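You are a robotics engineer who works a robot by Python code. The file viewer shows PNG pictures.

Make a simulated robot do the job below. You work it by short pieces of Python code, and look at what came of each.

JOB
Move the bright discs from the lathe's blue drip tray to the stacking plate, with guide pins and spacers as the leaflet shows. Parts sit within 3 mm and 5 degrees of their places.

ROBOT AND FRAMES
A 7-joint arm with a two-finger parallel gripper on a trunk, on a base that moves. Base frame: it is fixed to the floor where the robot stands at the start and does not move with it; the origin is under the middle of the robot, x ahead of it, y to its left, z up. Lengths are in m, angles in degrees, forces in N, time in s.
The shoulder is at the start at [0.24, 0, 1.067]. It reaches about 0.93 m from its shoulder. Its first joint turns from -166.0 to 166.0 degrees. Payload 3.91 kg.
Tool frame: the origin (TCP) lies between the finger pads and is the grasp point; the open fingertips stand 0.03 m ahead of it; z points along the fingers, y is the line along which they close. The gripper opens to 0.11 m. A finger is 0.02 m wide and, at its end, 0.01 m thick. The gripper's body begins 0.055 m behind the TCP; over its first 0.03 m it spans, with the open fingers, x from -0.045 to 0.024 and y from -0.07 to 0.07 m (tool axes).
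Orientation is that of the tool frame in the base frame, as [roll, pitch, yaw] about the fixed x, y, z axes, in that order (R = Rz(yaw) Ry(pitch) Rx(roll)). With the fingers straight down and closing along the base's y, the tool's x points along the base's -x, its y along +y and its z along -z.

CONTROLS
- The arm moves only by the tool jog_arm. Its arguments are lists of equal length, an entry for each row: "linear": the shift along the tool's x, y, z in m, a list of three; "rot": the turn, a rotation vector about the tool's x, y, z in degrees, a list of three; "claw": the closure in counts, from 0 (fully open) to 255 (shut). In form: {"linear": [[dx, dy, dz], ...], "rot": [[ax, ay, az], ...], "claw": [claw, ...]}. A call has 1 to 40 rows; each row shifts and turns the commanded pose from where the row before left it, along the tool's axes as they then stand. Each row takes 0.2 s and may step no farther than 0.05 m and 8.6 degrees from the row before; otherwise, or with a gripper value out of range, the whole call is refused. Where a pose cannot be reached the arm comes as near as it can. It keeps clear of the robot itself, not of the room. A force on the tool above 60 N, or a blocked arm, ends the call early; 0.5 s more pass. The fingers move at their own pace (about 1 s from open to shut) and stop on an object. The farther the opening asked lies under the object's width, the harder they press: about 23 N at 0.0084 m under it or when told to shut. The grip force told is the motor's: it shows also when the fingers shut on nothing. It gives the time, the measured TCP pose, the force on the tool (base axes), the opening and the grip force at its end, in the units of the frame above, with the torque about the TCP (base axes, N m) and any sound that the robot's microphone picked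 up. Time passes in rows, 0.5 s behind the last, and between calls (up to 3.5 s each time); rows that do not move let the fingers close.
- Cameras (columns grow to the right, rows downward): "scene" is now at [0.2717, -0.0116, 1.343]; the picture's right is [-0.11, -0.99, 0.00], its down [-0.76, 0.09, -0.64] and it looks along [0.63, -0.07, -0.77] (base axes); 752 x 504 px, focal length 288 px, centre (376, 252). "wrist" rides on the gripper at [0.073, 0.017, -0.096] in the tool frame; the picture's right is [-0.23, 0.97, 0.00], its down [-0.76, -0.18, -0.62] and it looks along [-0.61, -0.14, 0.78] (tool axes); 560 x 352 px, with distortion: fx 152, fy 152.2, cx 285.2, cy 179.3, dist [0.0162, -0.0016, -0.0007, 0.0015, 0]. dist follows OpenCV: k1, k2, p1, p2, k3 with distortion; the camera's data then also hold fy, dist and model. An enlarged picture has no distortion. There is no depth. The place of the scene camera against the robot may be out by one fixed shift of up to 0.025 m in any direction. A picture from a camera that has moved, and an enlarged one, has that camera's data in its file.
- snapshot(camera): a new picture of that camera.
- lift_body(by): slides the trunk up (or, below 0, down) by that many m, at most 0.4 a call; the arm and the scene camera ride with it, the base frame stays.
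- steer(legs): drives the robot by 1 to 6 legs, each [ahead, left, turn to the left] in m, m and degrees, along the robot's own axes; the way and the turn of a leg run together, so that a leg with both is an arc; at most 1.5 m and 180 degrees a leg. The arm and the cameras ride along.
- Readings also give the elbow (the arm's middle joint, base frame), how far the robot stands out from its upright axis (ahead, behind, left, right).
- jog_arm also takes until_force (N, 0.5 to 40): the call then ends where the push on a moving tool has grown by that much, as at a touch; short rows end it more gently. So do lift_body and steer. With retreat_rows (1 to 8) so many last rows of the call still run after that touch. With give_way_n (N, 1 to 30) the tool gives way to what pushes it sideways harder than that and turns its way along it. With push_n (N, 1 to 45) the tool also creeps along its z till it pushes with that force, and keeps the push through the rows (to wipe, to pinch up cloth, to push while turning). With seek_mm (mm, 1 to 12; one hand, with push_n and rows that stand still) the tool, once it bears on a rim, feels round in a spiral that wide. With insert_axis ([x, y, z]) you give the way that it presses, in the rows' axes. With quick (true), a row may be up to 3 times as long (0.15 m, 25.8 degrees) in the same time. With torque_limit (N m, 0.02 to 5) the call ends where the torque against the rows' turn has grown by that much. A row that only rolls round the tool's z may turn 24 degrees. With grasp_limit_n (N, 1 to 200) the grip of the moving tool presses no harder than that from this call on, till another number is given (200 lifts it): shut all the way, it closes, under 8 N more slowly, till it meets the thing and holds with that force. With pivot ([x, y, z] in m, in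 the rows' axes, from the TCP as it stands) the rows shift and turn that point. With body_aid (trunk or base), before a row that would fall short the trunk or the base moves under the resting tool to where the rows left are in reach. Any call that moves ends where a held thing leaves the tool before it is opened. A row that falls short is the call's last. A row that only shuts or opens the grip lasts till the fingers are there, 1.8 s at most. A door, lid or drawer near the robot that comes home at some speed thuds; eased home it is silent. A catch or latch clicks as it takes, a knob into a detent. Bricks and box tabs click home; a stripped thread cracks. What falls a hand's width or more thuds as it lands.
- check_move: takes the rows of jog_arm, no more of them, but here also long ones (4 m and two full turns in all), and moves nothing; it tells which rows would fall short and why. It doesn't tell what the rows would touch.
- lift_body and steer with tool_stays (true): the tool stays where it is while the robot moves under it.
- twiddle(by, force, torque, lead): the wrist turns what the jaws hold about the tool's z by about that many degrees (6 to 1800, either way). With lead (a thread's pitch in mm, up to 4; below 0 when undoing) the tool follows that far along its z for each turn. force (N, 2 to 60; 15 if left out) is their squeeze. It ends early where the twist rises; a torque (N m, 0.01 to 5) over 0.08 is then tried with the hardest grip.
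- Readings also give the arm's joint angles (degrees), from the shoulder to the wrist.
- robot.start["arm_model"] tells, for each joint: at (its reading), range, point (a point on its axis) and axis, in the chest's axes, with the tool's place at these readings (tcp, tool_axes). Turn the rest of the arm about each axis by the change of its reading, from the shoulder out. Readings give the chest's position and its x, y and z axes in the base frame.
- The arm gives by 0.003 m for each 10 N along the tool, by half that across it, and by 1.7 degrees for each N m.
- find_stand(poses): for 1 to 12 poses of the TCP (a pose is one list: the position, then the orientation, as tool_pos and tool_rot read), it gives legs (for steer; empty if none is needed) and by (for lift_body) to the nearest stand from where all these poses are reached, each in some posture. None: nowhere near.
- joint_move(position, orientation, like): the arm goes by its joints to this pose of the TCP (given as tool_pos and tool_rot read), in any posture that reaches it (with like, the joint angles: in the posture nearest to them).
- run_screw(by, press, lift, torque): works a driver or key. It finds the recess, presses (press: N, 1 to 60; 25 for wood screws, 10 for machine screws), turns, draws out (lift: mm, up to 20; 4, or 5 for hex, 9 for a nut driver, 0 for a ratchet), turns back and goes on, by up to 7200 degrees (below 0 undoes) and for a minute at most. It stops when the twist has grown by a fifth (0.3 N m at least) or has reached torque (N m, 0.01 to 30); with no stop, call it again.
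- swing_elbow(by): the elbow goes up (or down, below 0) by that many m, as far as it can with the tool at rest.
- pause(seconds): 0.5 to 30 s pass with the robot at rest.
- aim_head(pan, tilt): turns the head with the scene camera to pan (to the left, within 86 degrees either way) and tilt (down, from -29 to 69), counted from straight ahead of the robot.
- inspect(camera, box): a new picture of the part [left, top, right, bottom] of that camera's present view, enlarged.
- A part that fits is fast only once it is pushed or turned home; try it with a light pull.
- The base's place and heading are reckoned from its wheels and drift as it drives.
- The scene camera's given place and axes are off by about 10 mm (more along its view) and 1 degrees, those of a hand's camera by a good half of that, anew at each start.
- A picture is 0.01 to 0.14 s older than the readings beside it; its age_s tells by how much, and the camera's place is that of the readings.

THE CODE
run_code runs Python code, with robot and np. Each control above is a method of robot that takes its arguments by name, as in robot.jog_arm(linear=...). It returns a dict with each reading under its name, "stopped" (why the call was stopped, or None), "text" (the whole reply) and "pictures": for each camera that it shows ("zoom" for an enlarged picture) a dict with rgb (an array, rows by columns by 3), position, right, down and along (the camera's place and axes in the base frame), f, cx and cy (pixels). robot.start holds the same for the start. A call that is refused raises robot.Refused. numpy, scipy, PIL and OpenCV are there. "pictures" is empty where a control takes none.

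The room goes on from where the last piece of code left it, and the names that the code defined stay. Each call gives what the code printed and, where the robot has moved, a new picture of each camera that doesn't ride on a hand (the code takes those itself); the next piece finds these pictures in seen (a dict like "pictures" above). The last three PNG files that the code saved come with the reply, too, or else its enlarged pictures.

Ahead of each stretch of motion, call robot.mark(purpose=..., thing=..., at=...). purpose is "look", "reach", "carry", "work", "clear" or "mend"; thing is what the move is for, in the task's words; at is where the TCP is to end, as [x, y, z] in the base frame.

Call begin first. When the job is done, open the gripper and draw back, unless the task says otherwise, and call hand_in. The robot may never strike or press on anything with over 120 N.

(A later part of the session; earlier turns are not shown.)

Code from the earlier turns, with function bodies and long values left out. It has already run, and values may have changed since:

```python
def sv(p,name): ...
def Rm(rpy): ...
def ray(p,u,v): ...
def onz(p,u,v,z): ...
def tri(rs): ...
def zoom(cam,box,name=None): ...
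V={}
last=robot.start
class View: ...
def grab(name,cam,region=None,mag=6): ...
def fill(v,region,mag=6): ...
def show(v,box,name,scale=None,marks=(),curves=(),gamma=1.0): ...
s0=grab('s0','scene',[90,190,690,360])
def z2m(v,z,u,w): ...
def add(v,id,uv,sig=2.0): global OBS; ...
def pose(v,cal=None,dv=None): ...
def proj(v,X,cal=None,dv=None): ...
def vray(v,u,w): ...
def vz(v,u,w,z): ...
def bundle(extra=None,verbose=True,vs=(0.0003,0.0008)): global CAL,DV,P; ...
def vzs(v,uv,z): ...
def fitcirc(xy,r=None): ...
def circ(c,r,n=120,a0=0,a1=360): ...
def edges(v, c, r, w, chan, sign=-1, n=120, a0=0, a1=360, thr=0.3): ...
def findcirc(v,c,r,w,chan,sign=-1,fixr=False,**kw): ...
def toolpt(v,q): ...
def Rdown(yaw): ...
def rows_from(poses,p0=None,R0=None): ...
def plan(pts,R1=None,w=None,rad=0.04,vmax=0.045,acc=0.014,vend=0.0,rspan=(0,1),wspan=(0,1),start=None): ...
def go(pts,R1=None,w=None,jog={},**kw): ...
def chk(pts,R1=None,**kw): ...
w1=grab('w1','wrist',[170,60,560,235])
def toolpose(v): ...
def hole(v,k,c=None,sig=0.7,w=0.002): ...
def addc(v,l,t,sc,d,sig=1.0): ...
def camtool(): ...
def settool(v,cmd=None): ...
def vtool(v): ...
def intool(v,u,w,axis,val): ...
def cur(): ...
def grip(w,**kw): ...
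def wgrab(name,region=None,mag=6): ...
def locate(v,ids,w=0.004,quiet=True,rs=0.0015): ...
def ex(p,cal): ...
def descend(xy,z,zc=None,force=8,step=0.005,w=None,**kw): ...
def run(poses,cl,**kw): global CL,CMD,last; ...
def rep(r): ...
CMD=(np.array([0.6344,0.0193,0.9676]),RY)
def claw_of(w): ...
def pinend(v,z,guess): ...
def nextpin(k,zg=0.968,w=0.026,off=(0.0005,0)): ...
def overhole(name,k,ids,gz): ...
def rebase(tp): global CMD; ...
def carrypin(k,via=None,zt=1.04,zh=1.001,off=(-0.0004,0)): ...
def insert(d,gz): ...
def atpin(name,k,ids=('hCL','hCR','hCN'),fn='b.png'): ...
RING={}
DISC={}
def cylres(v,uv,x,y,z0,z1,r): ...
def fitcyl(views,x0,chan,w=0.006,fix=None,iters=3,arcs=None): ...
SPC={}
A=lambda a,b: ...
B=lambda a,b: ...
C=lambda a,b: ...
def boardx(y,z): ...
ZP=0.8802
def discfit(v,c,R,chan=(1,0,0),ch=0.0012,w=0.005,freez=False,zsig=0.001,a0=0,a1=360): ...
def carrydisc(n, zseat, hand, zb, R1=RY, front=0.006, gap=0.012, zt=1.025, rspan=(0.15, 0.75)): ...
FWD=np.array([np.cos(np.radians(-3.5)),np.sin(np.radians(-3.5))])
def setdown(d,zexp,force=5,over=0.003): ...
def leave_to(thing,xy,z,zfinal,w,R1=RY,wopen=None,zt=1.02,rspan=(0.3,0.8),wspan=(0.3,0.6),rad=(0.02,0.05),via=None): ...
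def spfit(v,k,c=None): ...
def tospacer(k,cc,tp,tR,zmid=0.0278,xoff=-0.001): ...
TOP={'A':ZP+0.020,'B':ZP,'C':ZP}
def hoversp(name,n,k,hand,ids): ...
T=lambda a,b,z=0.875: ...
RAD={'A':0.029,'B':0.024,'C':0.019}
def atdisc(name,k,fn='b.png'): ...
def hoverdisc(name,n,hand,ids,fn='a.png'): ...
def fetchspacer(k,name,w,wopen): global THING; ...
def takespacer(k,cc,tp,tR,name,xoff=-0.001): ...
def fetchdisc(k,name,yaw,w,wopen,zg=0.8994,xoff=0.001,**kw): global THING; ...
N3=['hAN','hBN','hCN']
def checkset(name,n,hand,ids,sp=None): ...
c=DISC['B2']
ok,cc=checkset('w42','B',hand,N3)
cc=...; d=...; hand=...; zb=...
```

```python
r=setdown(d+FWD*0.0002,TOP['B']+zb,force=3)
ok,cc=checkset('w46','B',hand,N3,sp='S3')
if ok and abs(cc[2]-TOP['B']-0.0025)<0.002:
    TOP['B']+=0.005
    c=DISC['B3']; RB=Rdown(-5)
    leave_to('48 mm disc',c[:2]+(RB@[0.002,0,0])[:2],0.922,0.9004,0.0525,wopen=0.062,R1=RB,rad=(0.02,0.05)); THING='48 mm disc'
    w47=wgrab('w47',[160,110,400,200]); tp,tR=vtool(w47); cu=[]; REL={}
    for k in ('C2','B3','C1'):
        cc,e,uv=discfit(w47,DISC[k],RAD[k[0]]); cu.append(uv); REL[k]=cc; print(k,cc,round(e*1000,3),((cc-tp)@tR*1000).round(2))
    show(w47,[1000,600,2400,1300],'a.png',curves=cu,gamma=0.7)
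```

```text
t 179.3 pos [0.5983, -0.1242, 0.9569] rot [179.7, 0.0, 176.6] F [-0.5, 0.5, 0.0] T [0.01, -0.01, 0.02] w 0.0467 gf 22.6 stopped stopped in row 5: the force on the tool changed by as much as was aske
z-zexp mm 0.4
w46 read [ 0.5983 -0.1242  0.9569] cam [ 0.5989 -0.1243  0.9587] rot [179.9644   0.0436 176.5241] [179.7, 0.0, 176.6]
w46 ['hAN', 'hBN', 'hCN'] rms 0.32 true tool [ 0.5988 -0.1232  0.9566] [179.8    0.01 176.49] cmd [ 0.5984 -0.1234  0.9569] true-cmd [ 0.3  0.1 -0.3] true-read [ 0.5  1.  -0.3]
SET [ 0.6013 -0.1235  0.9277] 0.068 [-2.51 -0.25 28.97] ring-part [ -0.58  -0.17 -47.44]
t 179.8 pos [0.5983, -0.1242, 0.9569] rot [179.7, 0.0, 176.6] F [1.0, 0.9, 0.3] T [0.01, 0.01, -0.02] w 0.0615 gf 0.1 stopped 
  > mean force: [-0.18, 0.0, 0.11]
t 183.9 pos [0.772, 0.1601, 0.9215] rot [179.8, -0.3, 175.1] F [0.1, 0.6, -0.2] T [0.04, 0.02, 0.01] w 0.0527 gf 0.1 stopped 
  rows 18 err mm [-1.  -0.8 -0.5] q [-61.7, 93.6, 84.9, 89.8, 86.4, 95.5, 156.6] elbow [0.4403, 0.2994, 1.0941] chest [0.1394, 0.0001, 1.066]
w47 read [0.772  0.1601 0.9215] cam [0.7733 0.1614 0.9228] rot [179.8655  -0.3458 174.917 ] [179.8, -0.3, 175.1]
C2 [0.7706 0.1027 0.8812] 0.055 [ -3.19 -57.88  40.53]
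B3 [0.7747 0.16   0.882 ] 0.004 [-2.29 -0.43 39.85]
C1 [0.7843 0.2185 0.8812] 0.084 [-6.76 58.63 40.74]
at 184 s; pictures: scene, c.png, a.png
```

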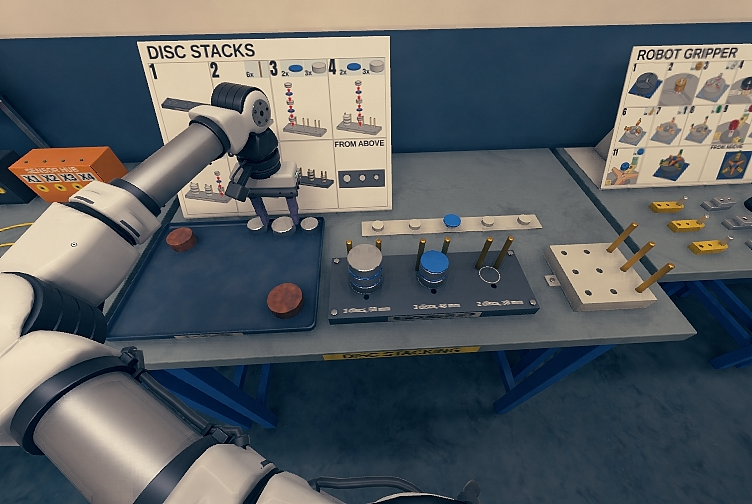

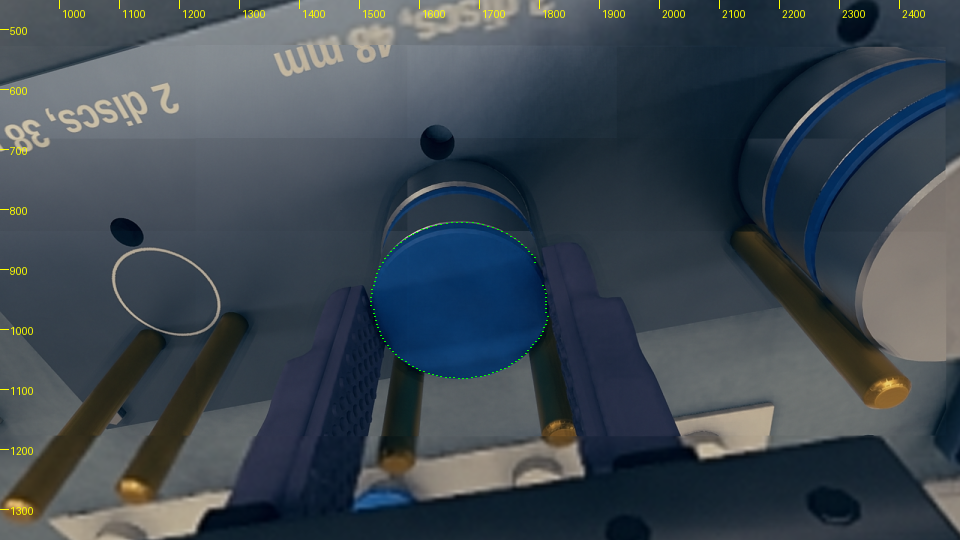

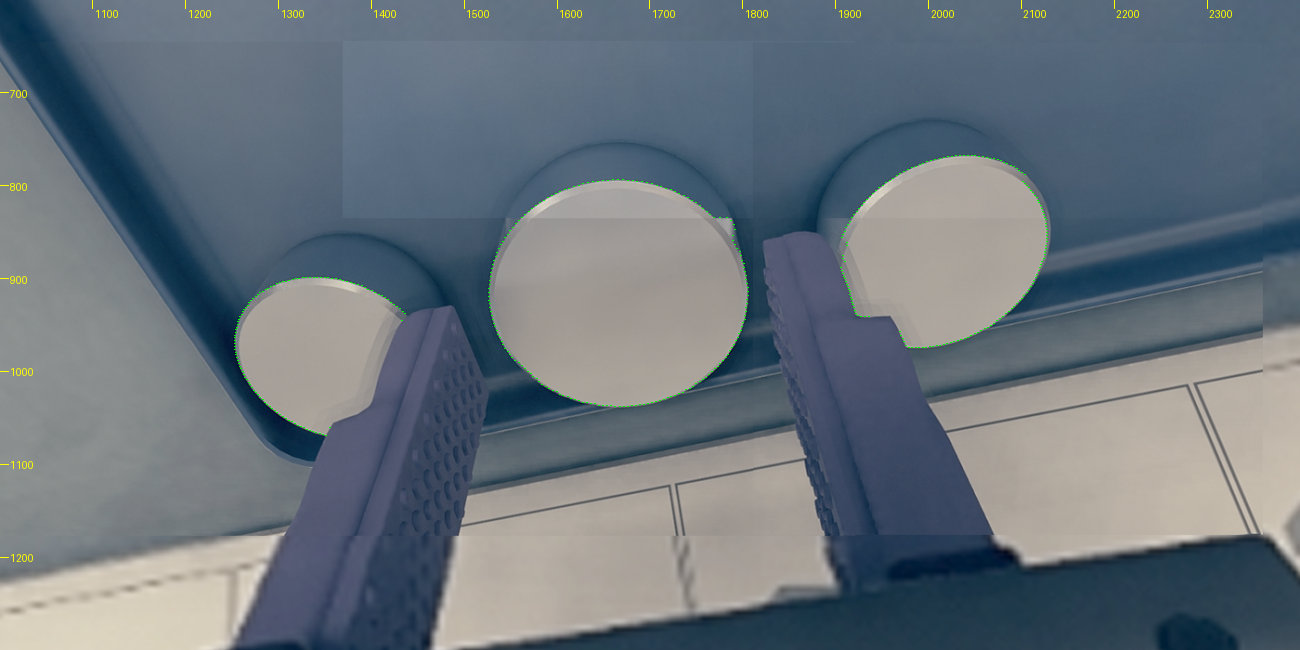

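```python
rebase(tp+np.r_[DISC['B3'][:2]-REL['B3'][:2],0.8812-0.8814])
r=descend(CMD[0][:2],0.9004,force=5)
if r['stopped'] is None:
    hand=atdisc('w48','B3')
    fill(w47 if False else V['w48'],[150,110,240,200])
    grip(0); zb=hand[2]+0.0190
    carrydisc('B',TOP['B'],hand,zb)
    d=hoverdisc('w49','B',hand,N3)
```

```text
t 185.4 pos [0.7713, 0.1594, 0.9003] rot [179.8, -0.4, 175.0] F [-0.2, 0.2, 0.0] T [0.01, -0.01, 0.02] w 0.0527 gf 0.1 stopped 
w48 read [0.7713 0.1594 0.9003] cam [0.7723 0.1605 0.9   ] rot [179.8677  -0.3988 174.9026] [179.8, -0.4, 175.0]
disc [0.7741 0.1604 0.8818] 0.044 in tool [-2.    0.23 18.49] map [0.775  0.1607 0.8812]
t 186.5 pos [0.7713, 0.1595, 0.9002] rot [179.8, -0.4, 175.0] F [0.7, -0.4, 0.3] T [-0.03, -0.02, -0.02] w 0.0474 gf 22.7 stopped 
  > mean force: [0.34, 0.32, -0.03]
t 190.5 pos [0.5925, -0.1235, 0.9798] rot [179.9, 0.0, 176.6] F [-0.4, -1.1, -2.7] T [0.0, -0.02, -0.01] w 0.0474 gf 23.4 stopped 
  rows 18 err mm [-0.2 -0.3  0.1] q [-46.5, 105.9, 77.7, 125.5, 70.0, 90.6, 102.8] elbow [0.5037, 0.2263, 1.169] chest [0.1402, 0.0002, 1.0648]
w49 read [ 0.5925 -0.1235  0.9798] cam [ 0.5935 -0.1225  0.9804] rot [179.9373  -0.097  176.3611] [179.9, 0.0, 176.6]
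w49 ['hAN', 'hBN', 'hCN'] rms 0.08 true tool [ 0.5932 -0.123   0.9796] [179.93  -0.02 176.4 ] cmd [ 0.5927 -0.1232  0.9797] true-cmd [ 0.5  0.2 -0.1] true-read [ 0.7  0.5 -0.2]
[ 0.5951 -0.1232  0.9621] 0.06 in tool [-1.89 -0.13 17.47] ring-part [  5.61  -0.47 -81.88]
at 191 s; pictures: scene, b.png, a.png
```

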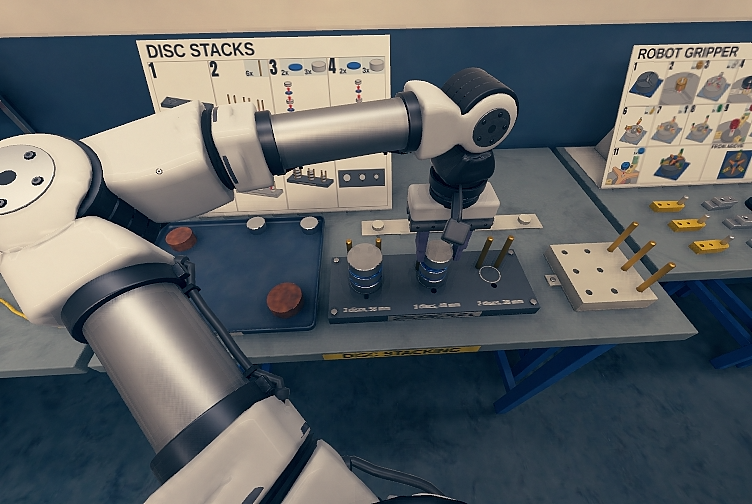

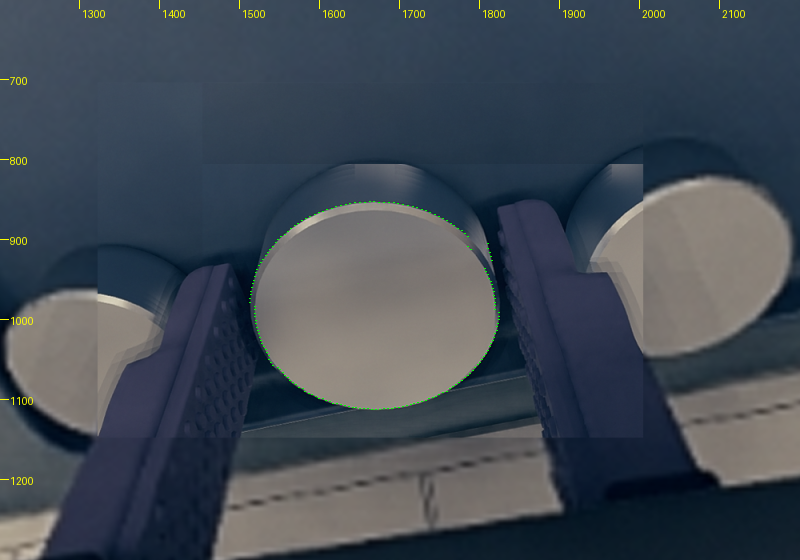

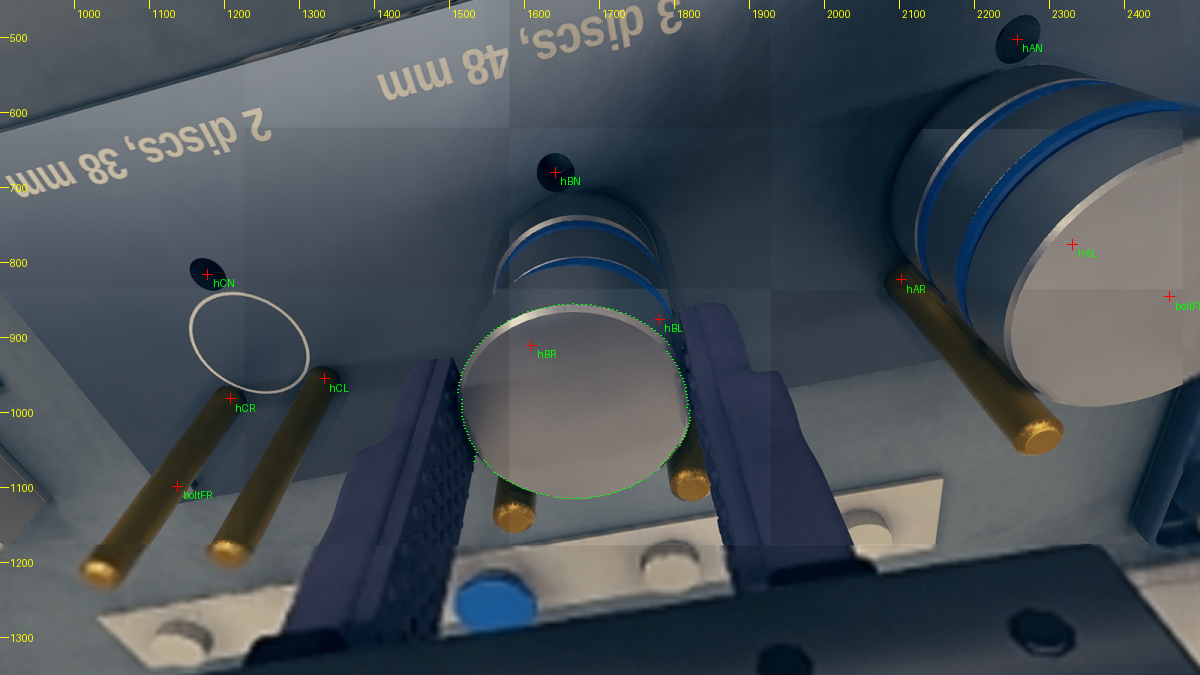

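```python
zb=0.0178+0.0190
r=setdown(d+FWD*0.0003,TOP['B']+zb,force=4)
ok,cc=checkset('w50','B',hand,N3); print(ok)
s50=grab('s50','scene',[240,200,340,270])
show(w47,[1000,700,1550,1150],'a.png',gamma=0.55); show(s50,[1750,1270,2000,1520],'b.png',gamma=0.55); show(w1,[2820,820,3120,1080],'c.png',gamma=0.55)
```

```text
t 192.3 pos [0.5986, -0.1241, 0.9669] rot [179.9, 0.0, 176.6] F [1.0, -0.1, -1.9] T [-0.03, -0.01, 0.03] w 0.0474 gf 23.0 stopped stopped in row 5: the force on the tool changed by as much as was aske
z-zexp mm -0.1
w50 read [ 0.5986 -0.1241  0.9669] cam [ 0.5992 -0.124   0.9689] rot [179.9712  -0.018  176.3208] [179.9, 0.0, 176.6]
w50 ['hAN', 'hBN', 'hCN'] rms 0.35 true tool [ 0.5991 -0.1233  0.9673] [179.87  -0.   176.37] cmd [ 0.5991 -0.1235  0.9669] true-cmd [0.  0.2 0.4] true-read [0.5 0.8 0.4]
SET [ 0.601  -0.1235  0.9497] 0.054 [-1.91 -0.14 17.52] ring-part [ -0.33  -0.22 -69.5 ]
True
at 192 s; pictures: scene, a.png, b.png, c.png
```

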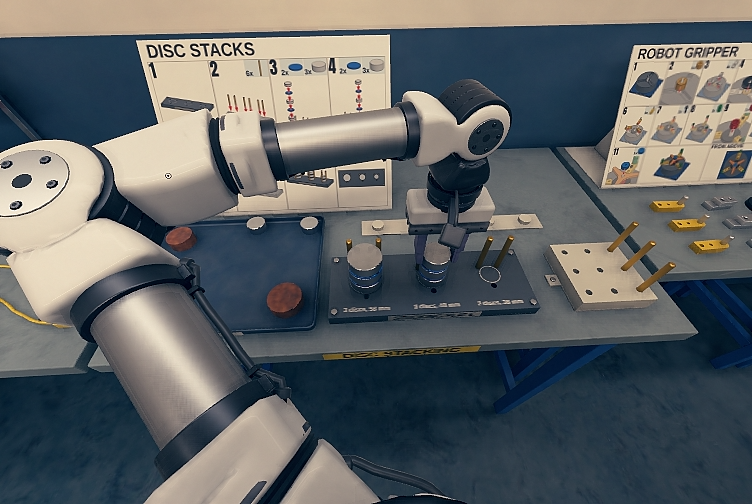

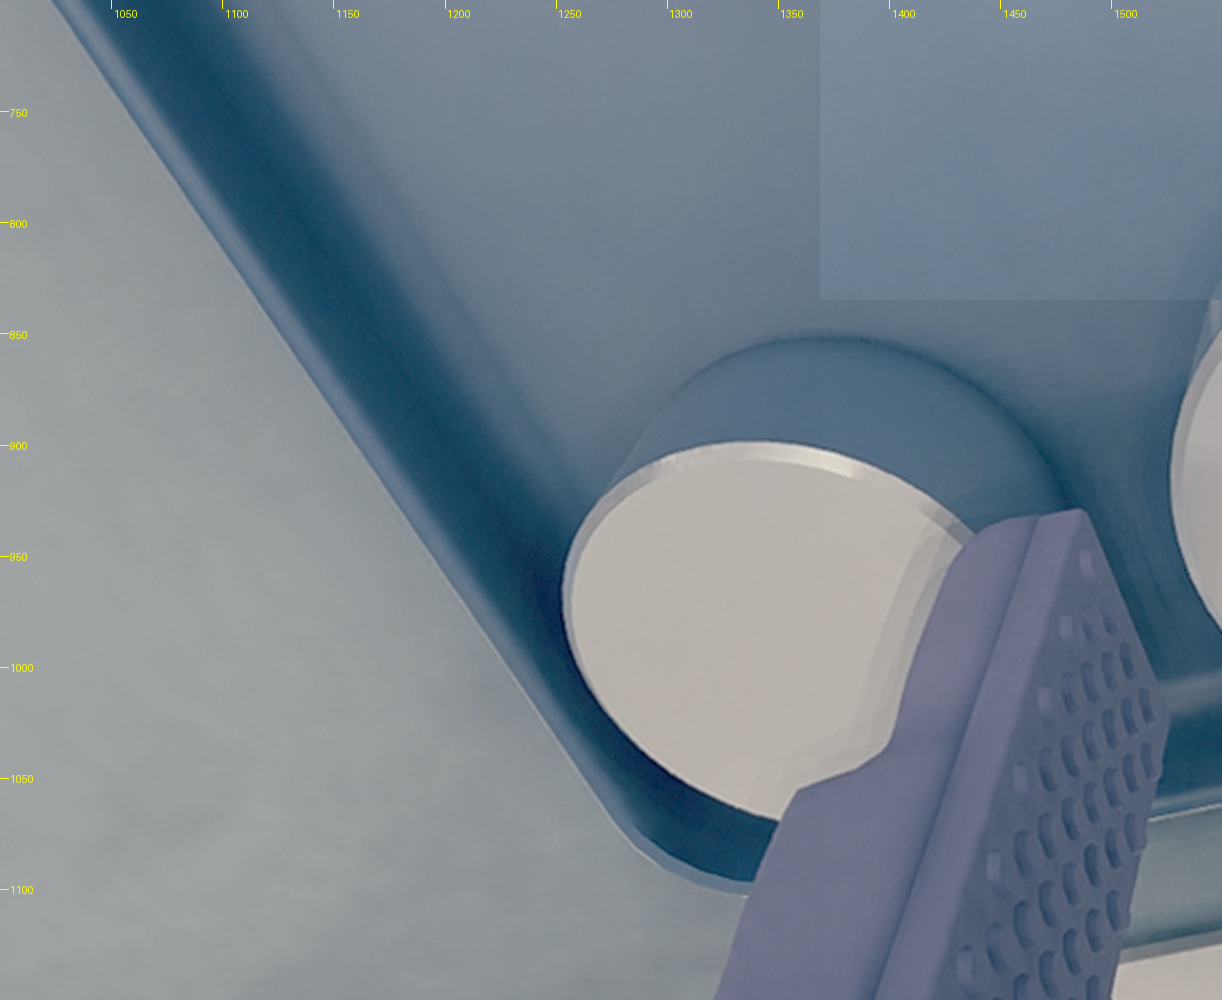

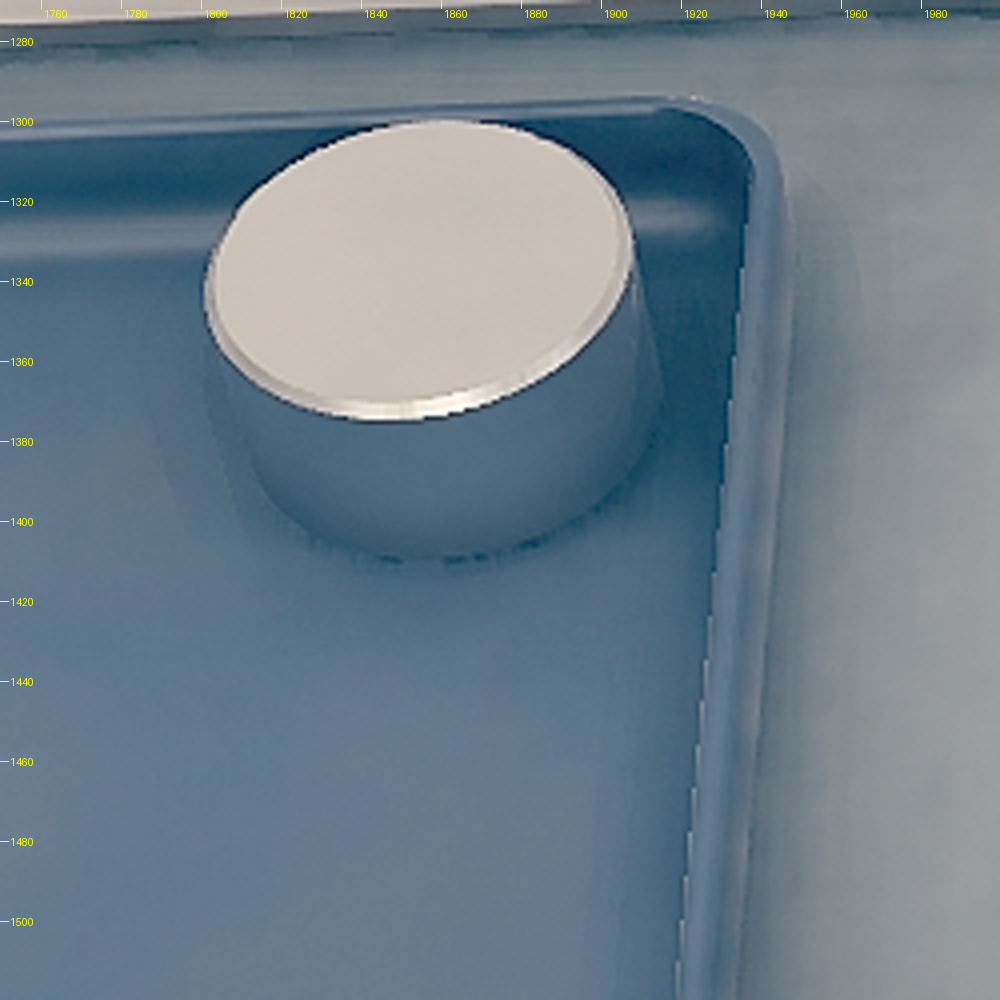

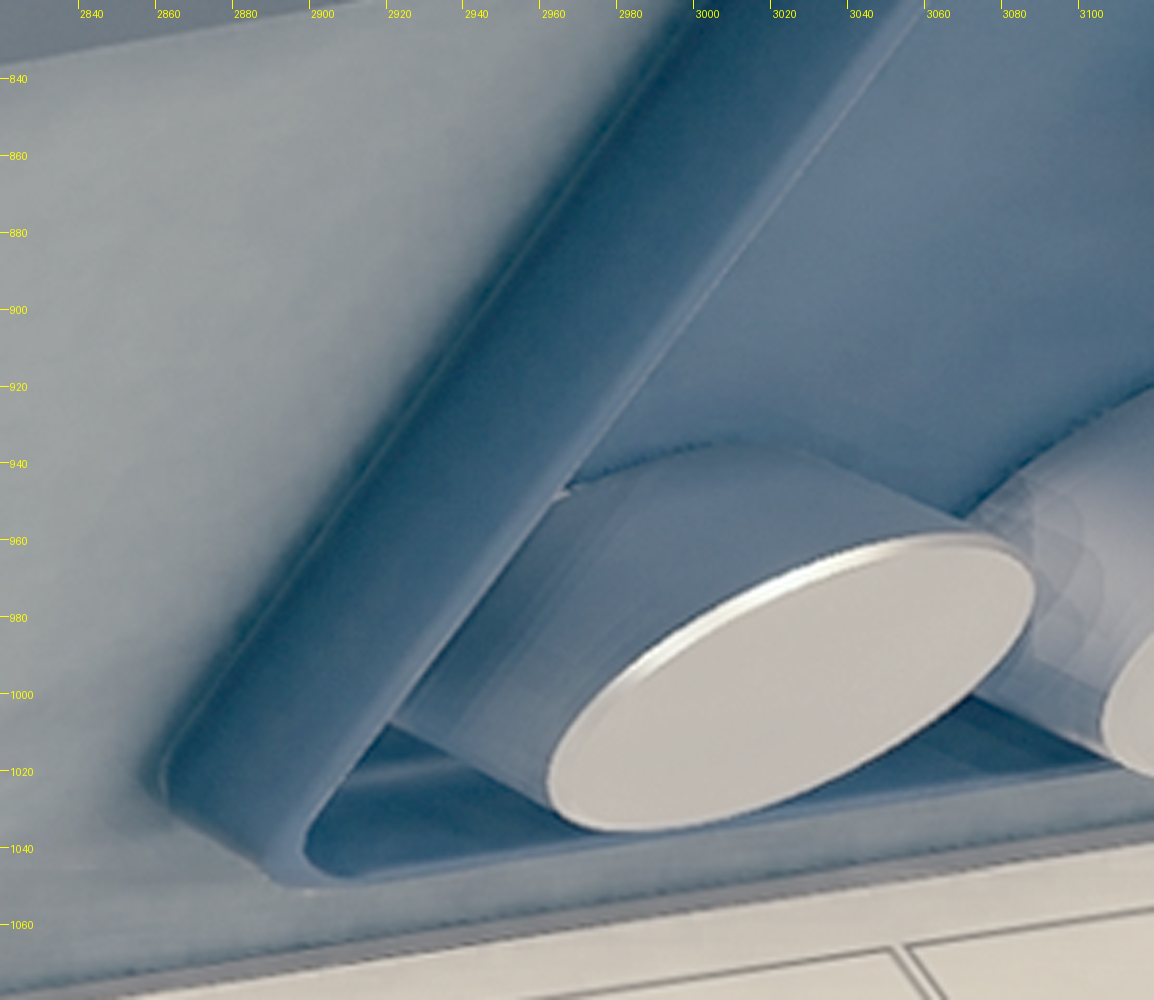

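```python
A=lambda a,b:(1000+a*.45,700+b*.45); B=lambda a,b:(1750+a/4,1270+b/4); C=lambda a,b:(2820+a*.26,820+b*.26)
c=DISC['C2']; LY=np.array([-FWD[1],FWD[0]])
rel=lambda X:(np.array([(X[:2]-c[:2])@FWD,(X[:2]-c[:2])@LY])*1000).round(1)
for z in (0.870,0.872,0.874,0.876):
    print(z,'w47 outer',rel(vz(w47,*A(505,680),z)+[0,0.0008,0]),'w47 inner',rel(vz(w47,*A(523,665),z)+[0,0.0008,0]),'scene inner',rel(vz(s50,*B(724,460),z)),'w1 inner',rel(vz(w1,*C(390,722),z)),'rear',rel(vz(s50,*B(200,115),z)),rel(vz(w1,*C(700,830),z)))
```

```text
0.87 w47 outer [  2.9 -34.3] w47 inner [  1.8 -31.9] scene inner [-15.  -26.9] w1 inner [  8.2 -21. ] rear [33.3 25.4] [33.5 22.4]
0.872 w47 outer [  1.8 -32.8] w47 inner [  0.8 -30.4] scene inner [-16.9 -27.3] w1 inner [  6.1 -24. ] rear [31.1 24.8] [31.2 19.1]
0.874 w47 outer [  0.7 -31.3] w47 inner [ -0.3 -28.9] scene inner [-18.9 -27.8] w1 inner [  3.9 -27. ] rear [29.  24.1] [28.9 15.9]
0.876 w47 outer [ -0.3 -29.8] w47 inner [ -1.3 -27.4] scene inner [-20.9 -28.2] w1 inner [  1.8 -29.9] rear [26.8 23.4] [26.6 12.6]
at 192 s; pictures: none, as the robot has not moved
```

```python
TOP['B']=ZP+0.070
c=DISC['C2']
leave_to('38 mm disc',c[:2]-FWD*0.003,0.920,0.9062,0.050,wopen=0.062,rad=(0.02,0.05)); THING='38 mm disc'
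w51=wgrab('w51',[200,110,400,200]); tp,tR=vtool(w51); cu=[]; REL={}
for k in ('C2','C1'):
    cc,e,uv=discfit(w51,DISC[k],RAD[k[0]]); cu.append(uv); REL[k]=cc; print(k,cc,round(e*1000,3),((cc-tp)@tR*1000).round(2))
print(tp,tri([vray(w51,*proj(w51,REL['C2'])),vray(s0,*proj(s0,DISC['C2']))]))
show(w51,[1200,600,2500,1300],'a.png',curves=cu,gamma=0.7)
```

```text
t 193.1 pos [0.5986, -0.1241, 0.967] rot [179.9, 0.0, 176.6] F [0.5, 0.7, 0.0] T [-0.01, 0.02, 0.0] w 0.0627 gf 0.0 stopped 
  > mean force: [0.29, -0.31, -0.67]
t 196.7 pos [0.7664, 0.1026, 0.92] rot [179.8, -0.2, 176.5] F [-0.5, 0.2, 0.4] T [0.02, 0.02, 0.02] w 0.0504 gf 0.1 stopped 
  rows 17 err mm [-1.1 -1.6  0. ] q [-58.5, 94.5, 85.4, 94.5, 85.2, 94.5, 147.2] elbow [0.4574, 0.289, 1.0959] chest [0.1401, 0.0002, 1.0648]
w51 read [0.7664 0.1026 0.92  ] cam [0.7659 0.104  0.9199] rot [179.8881  -0.263  176.3325] [179.8, -0.2, 176.5]
C2 [0.7697 0.1031 0.8812] 0.004 [-2.93 -0.22 38.79]
C1 [0.7832 0.2178 0.8812] 0.096 [ -9.32 115.04  38.98]
[0.7669 0.1034 0.92  ] (array([0.7685, 0.1035, 0.8832]), [np.float64(6.007694727441151e-05), np.float64(6.007694727437758e-05)])
at 197 s; pictures: scene, a.png
```

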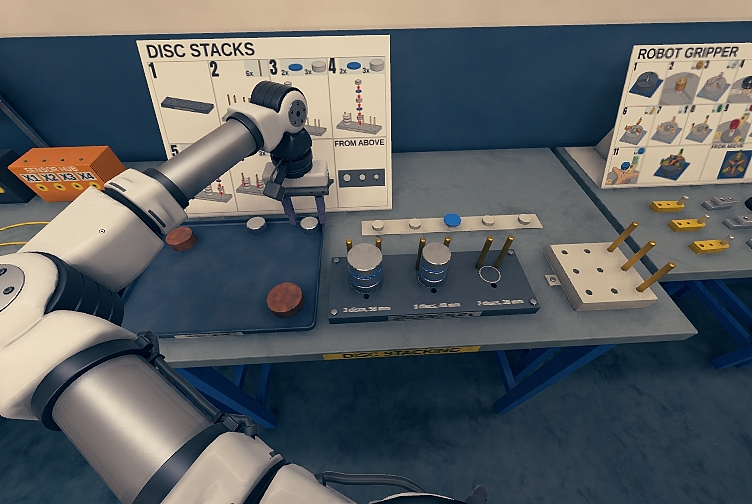

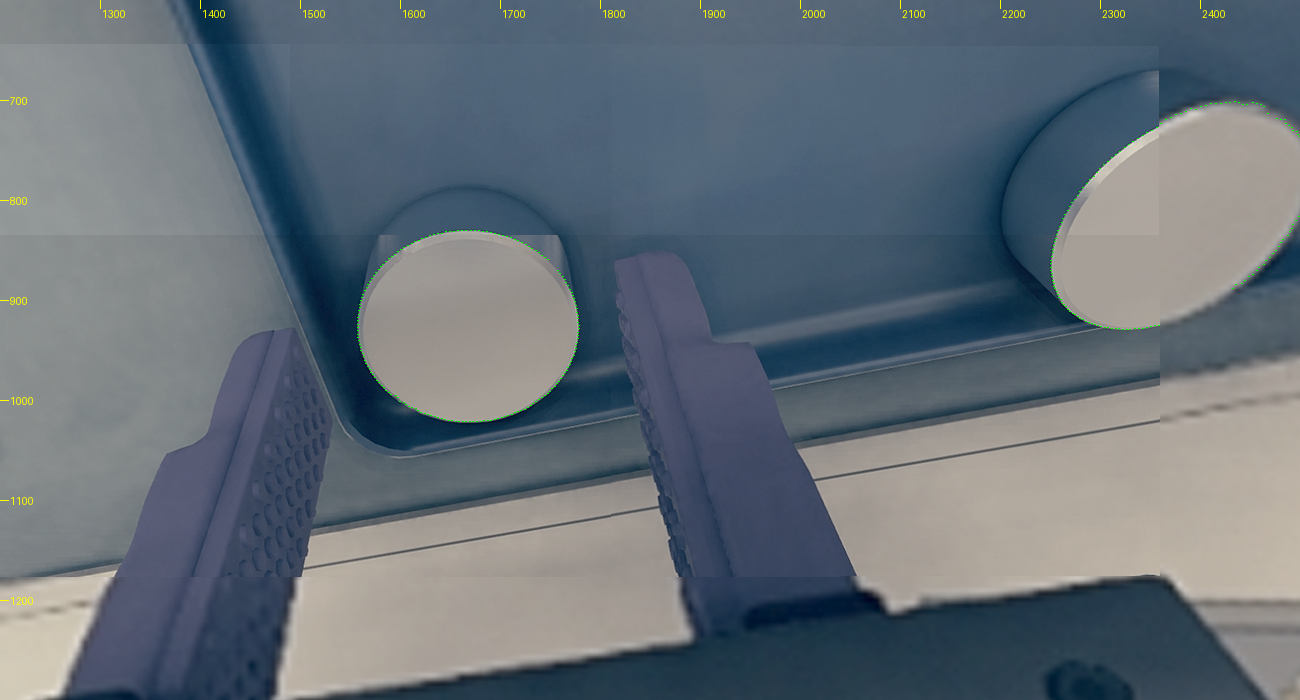

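```python
rebase(tp+np.r_[DISC['C2'][:2]-REL['C2'][:2],0.0])
r=descend(CMD[0][:2],0.9063,force=3)
if r['stopped'] is None:
    hand=atdisc('w52','C2')
    if hand[2]<0.0268:
        grip(0); zb=hand[2]+0.0190
        carrydisc('C',TOP['C'],hand,zb,zt=1.03)
        d=hoverdisc('w53','C',hand,['hBN','hCN'])
```

```text
t 197.7 pos [0.7663, 0.104, 0.906] rot [179.8, -0.2, 176.5] F [0.3, -0.1, 0.3] T [-0.01, -0.02, 0.02] w 0.0504 gf 0.0 stopped 
w52 read [0.7663 0.104  0.906 ] cam [0.7665 0.1046 0.9082] rot [179.8975  -0.2493 176.3289] [179.8, -0.2, 176.5]
disc [0.77   0.104  0.8816] 0.036 in tool [-3.11 -0.01 24.76] map [0.7705 0.104  0.8812]
t 199.3 pos [0.7662, 0.104, 0.906] rot [-179.9, -0.2, 176.5] F [0.0, 0.8, 0.1] T [-0.02, 0.05, 0.02] w 0.0372 gf 22.6 stopped 
  > mean force: [0.05, -0.17, 0.25]
t 203.7 pos [0.5826, -0.2339, 0.9365] rot [179.9, -0.2, 176.4] F [-0.9, -0.1, -2.4] T [0.0, -0.02, -0.03] w 0.0372 gf 23.0 stopped 
  rows 20 err mm [-2.2 -0.8  0.5] q [-26.9, 102.9, 85.3, 119.7, 76.3, 87.7, 90.5] elbow [0.567, 0.1271, 1.1503] chest [0.1399, -0.0002, 1.0649]
w53 read [ 0.5826 -0.2339  0.9365] cam [ 0.5827 -0.234   0.9382] rot [-179.9443   -0.1142  176.1652] [179.9, -0.2, 176.4]
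w53 ['hBN', 'hCN'] rms 0.01 true tool [ 0.5834 -0.2339  0.9367] [179.99  -0.11 176.36] cmd [ 0.5848 -0.2331  0.936 ] true-cmd [-1.3 -0.8  0.7] true-read [0.8 0.  0.2]
[ 0.5869 -0.2343  0.9119] 0.071 in tool [-3.51 -0.22 24.76] ring-part [  6.97   0.66 -31.7 ]
at 204 s; pictures: scene, b.png, a.png
```

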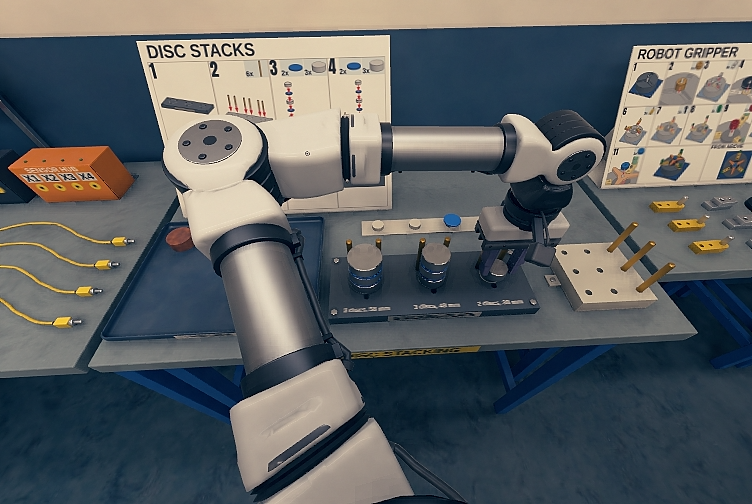

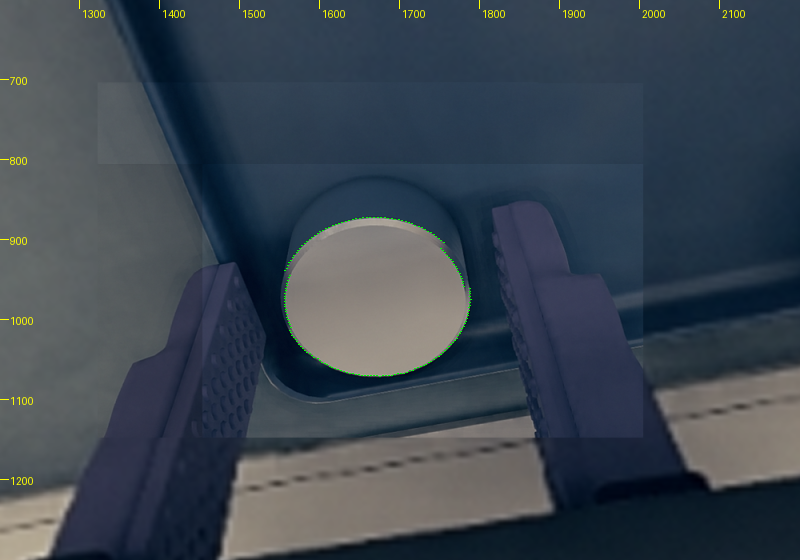

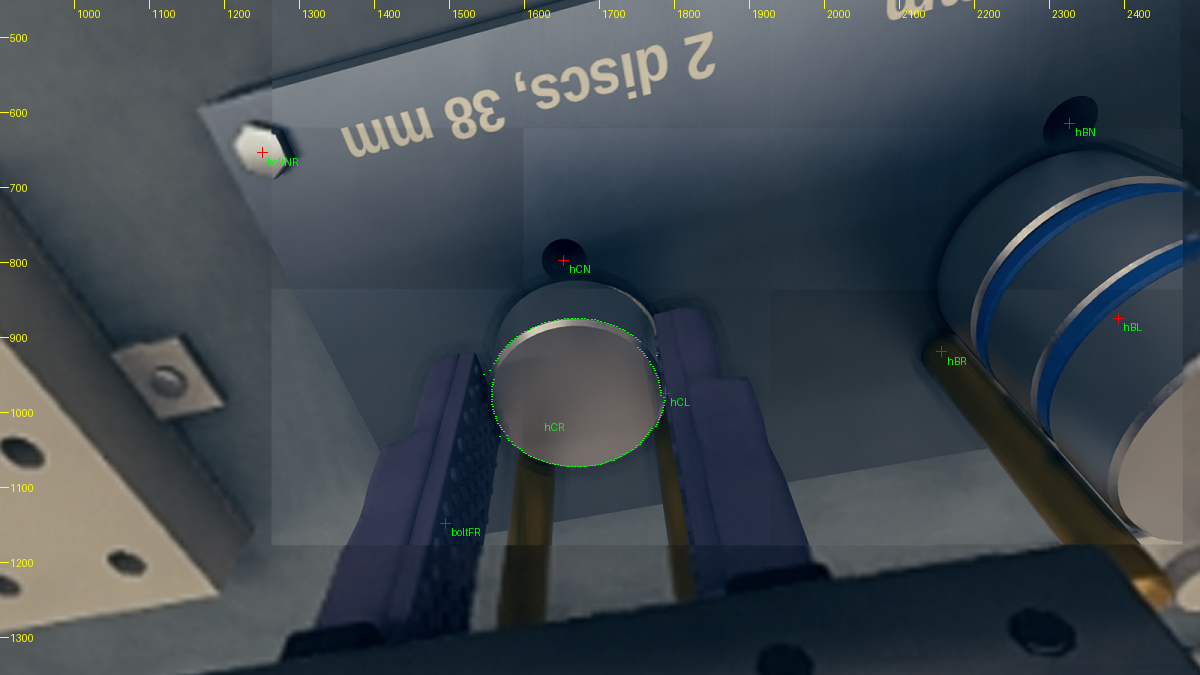

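```python
N2=['hBN','hCN']
r=setdown(d+FWD*0.0003,TOP['C']+zb,force=3)
ok,cc=checkset('w54','C',hand,N2)
if ok and abs(cc[2]-TOP['C']-0.0188)<0.002:
    TOP['C']+=0.020
    cc,tp,tR,e=fetchspacer('S2','w55',0.054,0.054)
    if e<0.00012 and np.linalg.norm(cc[:2]-SPC['S2'][:2])<0.003 and abs(cc[2]-0.875)<0.002:
        hand=takespacer('S2',cc,tp,tR,'w56',xoff=-0.003); zb=max(hand[2]+0.0025,0.030)
        if 0.026<hand[2]<0.0298 and last['grip_width']>0.034:
            carrydisc('C',TOP['C'],hand,zb)
            d=hoversp('w57','C','S2',hand,N2)
```

```text
t 205.4 pos [0.5905, -0.2326, 0.9256] rot [179.9, -0.1, 176.5] F [0.3, 0.2, -2.4] T [0.01, -0.01, -0.01] w 0.0372 gf 22.7 stopped stopped in row 5: the force on the tool changed by as much as was aske
z-zexp mm 1.6
w54 read [ 0.5905 -0.2326  0.9256] cam [ 0.5916 -0.234   0.9257] rot [-179.9914   -0.1757  176.3061] [179.9, -0.1, 176.5]
w54 ['hBN', 'hCN'] rms 0.07 true tool [ 0.5915 -0.2327  0.9242] [179.96  -0.09 176.4 ] cmd [ 0.5907 -0.2332  0.9256] true-cmd [ 0.8  0.6 -1.4] true-read [ 1.  -0.1 -1.4]
SET [ 0.5949 -0.2331  0.8998] 0.024 [-3.4  -0.19 24.4 ] ring-part [ -1.02  -0.59 -19.53]
t 206.2 pos [0.5906, -0.2327, 0.9256] rot [179.9, -0.1, 176.5] F [-0.3, 0.1, -0.5] T [0.01, -0.02, 0.03] w 0.0543 gf 0.1 stopped 
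  > mean force: [-0.14, 0.15, -0.64]
t 209.9 pos [0.7486, -0.2089, 0.9139] rot [179.9, -0.1, 176.5] F [-0.1, -0.4, 0.2] T [0.0, 0.0, 0.03] w 0.0543 gf 0.0 stopped 
  rows 16 err mm [ 1.7 -0.8 -1.1] q [-23.8, 97.8, 89.6, 91.8, 82.1, 90.3, 115.6] elbow [0.5804, 0.1127, 1.112] chest [0.1398, -0.0001, 1.0649]
w55 read [ 0.7486 -0.2089  0.9139] cam [ 0.748  -0.2082  0.9151] rot [179.9343  -0.2663 176.3632] [179.9, -0.1, 176.5]
[ 0.7474 -0.2083  0.8754] 0.048 in tool [ 0.3   0.12 39.12] expected [ 0.7479 -0.2081]
t 210.8 pos [0.7428, -0.2085, 0.9023] rot [-180.0, -0.1, 176.5] F [0.3, 0.1, -0.2] T [0.01, -0.05, 0.01] w 0.0543 gf 0.1 stopped 
t 212.0 pos [0.7428, -0.2086, 0.9023] rot [179.9, -0.1, 176.5] F [0.1, -0.3, -1.0] T [-0.01, 0.01, -0.02] w 0.0369 gf 23.3 stopped 
  > mean force: [-0.18, -0.2, 0.19]
w56 read [ 0.7428 -0.2086  0.9023] cam [ 0.7425 -0.207   0.9049] rot [179.9711  -0.149  176.2743] [179.9, -0.1, 176.5]
[ 0.7479 -0.2084  0.8748] 0.075 in tool [-4.19 -0.11 28.26]
t 215.5 pos [0.5818, -0.2323, 0.9431] rot [179.9, -0.1, 176.5] F [-1.4, -0.4, -0.2] T [0.01, -0.06, 0.01] w 0.0369 gf 22.8 stopped 
  rows 16 err mm [-1.9  0.7  0.1] q [-27.0, 102.8, 84.3, 119.4, 75.8, 88.7, 90.7] elbow [0.568, 0.1277, 1.1472] chest [0.1398, -0.0001, 1.0649]
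w57 read [ 0.5818 -0.2323  0.9431] cam [ 0.5842 -0.2333  0.9443] rot [-179.983    -0.2417  176.3795] [179.9, -0.1, 176.5]
w57 ['hBN', 'hCN'] rms 0.11 true tool [ 0.5834 -0.233   0.9436] [179.96  -0.1  176.41] cmd [ 0.5837 -0.233   0.943 ] true-cmd [-0.3  0.   0.7] true-read [ 1.6 -0.7  0.5]
[ 0.5876 -0.2334  0.9153] 0.069 in tool [-4.24 -0.14 28.31] ring-part [  6.26  -0.29 -35.09]
at 216 s; pictures: scene, c.png, b.png, a.png
```

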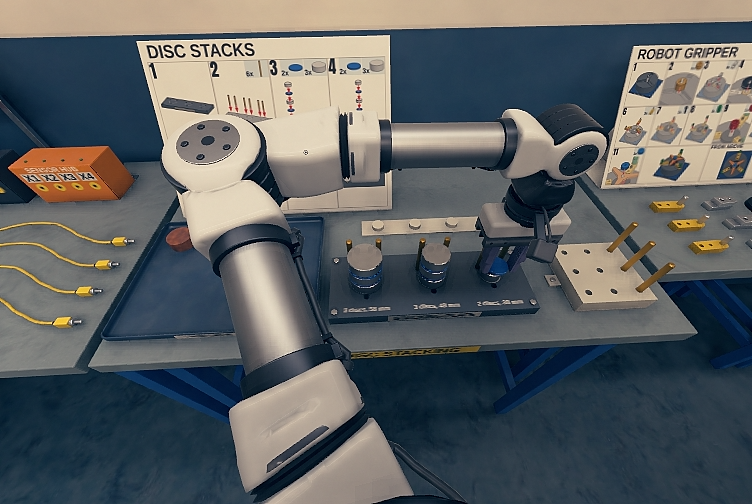

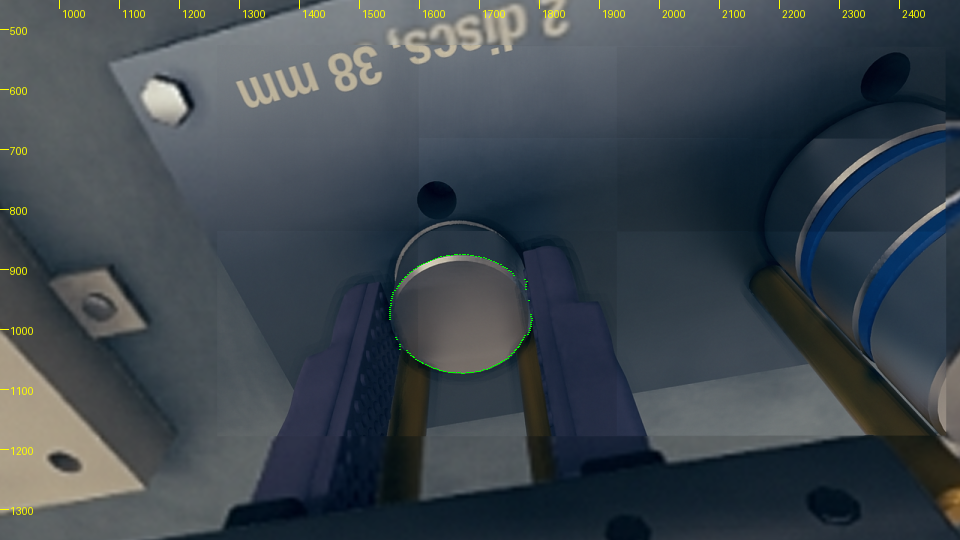

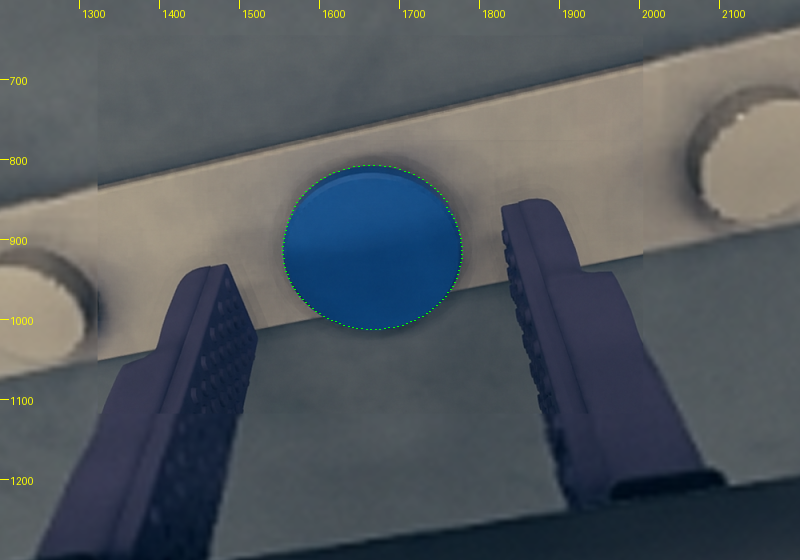

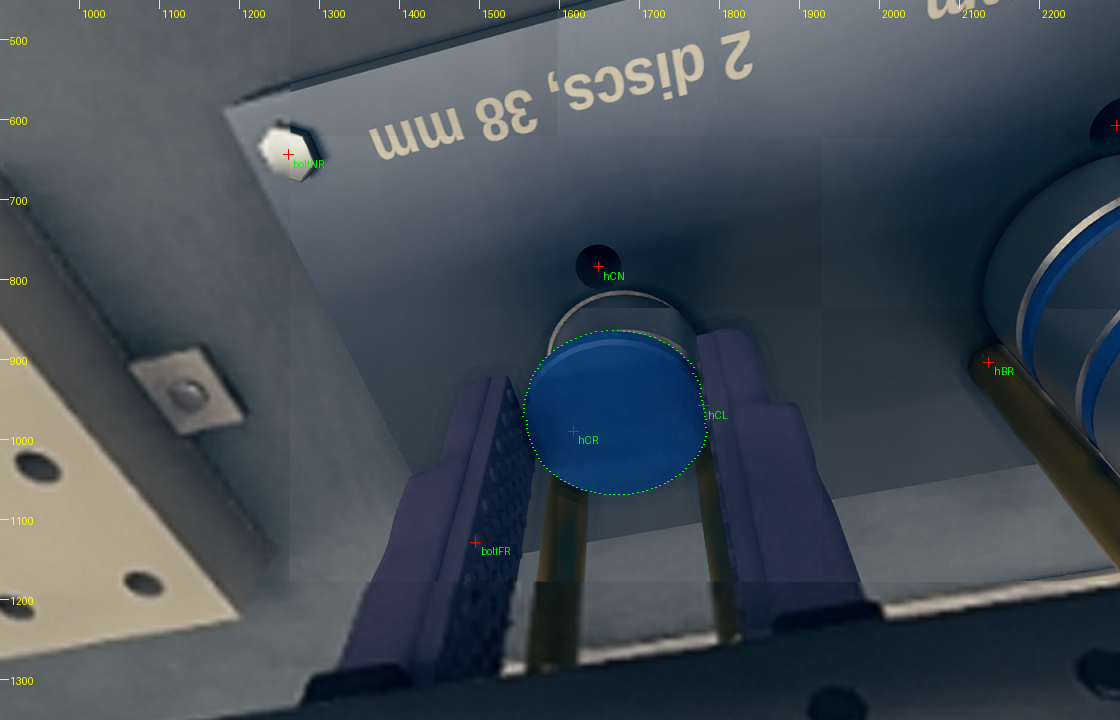

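```python
r=setdown(d+FWD*0.0001,TOP['C']+zb,force=3)
ok,cc=checkset('w58','C',hand,N2,sp='S2')
if ok and abs(cc[2]-TOP['C']-0.0025)<0.002:
    TOP['C']+=0.005
    c=DISC['C1']; chk([[CMD[0][0],CMD[0][1],1.02],[c[0],c[1],1.02],[c[0],c[1],0.90]],Rdown(5),rad=[0.02,0.06],rspan=(0.25,0.8))
    hand=fetchdisc('C1','w59',5,0.054,0.054,xoff=0.003,zg=0.9004)
    if abs(hand[1])<0.003 and -0.0065<hand[0]<0.0:
        grip(0); zb=hand[2]+0.0190
        carrydisc('C',TOP['C'],hand,zb)
        d=hoverdisc('w60','C',hand,N2)
```

```text
t 217.1 pos [0.5897, -0.2354, 0.9316] rot [-180.0, -0.1, 176.5] F [-1.0, 0.7, 0.6] T [-0.02, -0.03, -0.04] w 0.0369 gf 23.6 stopped stopped in row 5: the force on the tool changed by as much as was aske
z-zexp mm 0.6
w58 read [ 0.5897 -0.2354  0.9316] cam [ 0.5909 -0.2337  0.9338] rot [-179.9637   -0.158   176.2594] [-180.0, -0.1, 176.5]
w58 ['hBN', 'hCN'] rms 0.07 true tool [ 0.5892 -0.2339  0.9318] [179.99  -0.09 176.39] cmd [ 0.5898 -0.2333  0.9316] true-cmd [-0.5 -0.6  0.2] true-read [-0.5  1.5  0.2]
SET [ 0.5935 -0.2343  0.9034] 0.073 [-4.28 -0.17 28.41] ring-part [  0.39   0.65 -23.19]
22 every row is in reach
t 217.8 pos [0.5897, -0.2354, 0.9316] rot [-180.0, -0.1, 176.5] F [0.4, -0.8, 0.3] T [0.01, -0.01, -0.01] w 0.0537 gf 0.1 stopped 
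  > mean force: [-0.12, 0.13, 0.01]
t 222.6 pos [0.7807, 0.2185, 0.9006] rot [-179.9, -0.3, -175.1] F [-0.1, 1.0, -0.5] T [0.0, 0.0, 0.01] w 0.0537 gf 0.0 stopped 
  rows 22 err mm [-0.6 -0.   0.2] q [-63.7, 92.4, 86.9, 83.1, 87.8, 93.6, 155.6] elbow [0.4255, 0.3054, 1.0834] chest [0.1406, 0.0004, 1.0658]
w59 read [0.7807 0.2185 0.9006] cam [0.7797 0.22   0.9006] rot [-179.8181   -0.2878 -175.3526] [-179.9, -0.3, -175.1]
disc [0.7838 0.2176 0.8812] 0.063 in tool [-2.9  -1.32 19.3 ] map [0.7843 0.2188 0.8812]
t 223.6 pos [0.7808, 0.2185, 0.9006] rot [-179.9, -0.2, -174.7] F [-0.1, -0.4, -0.1] T [-0.01, 0.0, 0.0] w 0.0368 gf 23.5 stopped 
  > mean force: [-0.06, 0.11, 0.16]
t 228.3 pos [0.5852, -0.2337, 0.9572] rot [-180.0, 0.0, 176.8] F [0.0, 0.7, -1.2] T [0.0, -0.01, -0.02] w 0.0368 gf 22.7 stopped 
  rows 22 err mm [ 0.2 -0.6  1.7] q [-27.1, 104.5, 83.2, 118.6, 74.1, 88.9, 91.0] elbow [0.562, 0.1252, 1.1587] chest [0.1404, -0.001, 1.0657]
w60 read [ 0.5852 -0.2337  0.9572] cam [ 0.5851 -0.2342  0.957 ] rot [-179.7663   -0.0055  176.6341] [-180.0, 0.0, 176.8]
w60 ['hBN', 'hCN'] rms 0.08 true tool [ 0.5858 -0.234   0.9569] [-179.91    0.01  176.67] cmd [ 0.585  -0.2331  0.9555] true-cmd [ 0.9 -0.9  1.4] true-read [ 0.6 -0.3 -0.3]
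[ 0.5884 -0.2343  0.9384] 0.055 in tool [-2.54 -0.14 18.54] ring-part [  5.49   0.68 -58.13]
at 228 s; pictures: scene, c.png, b.png, a.png
```

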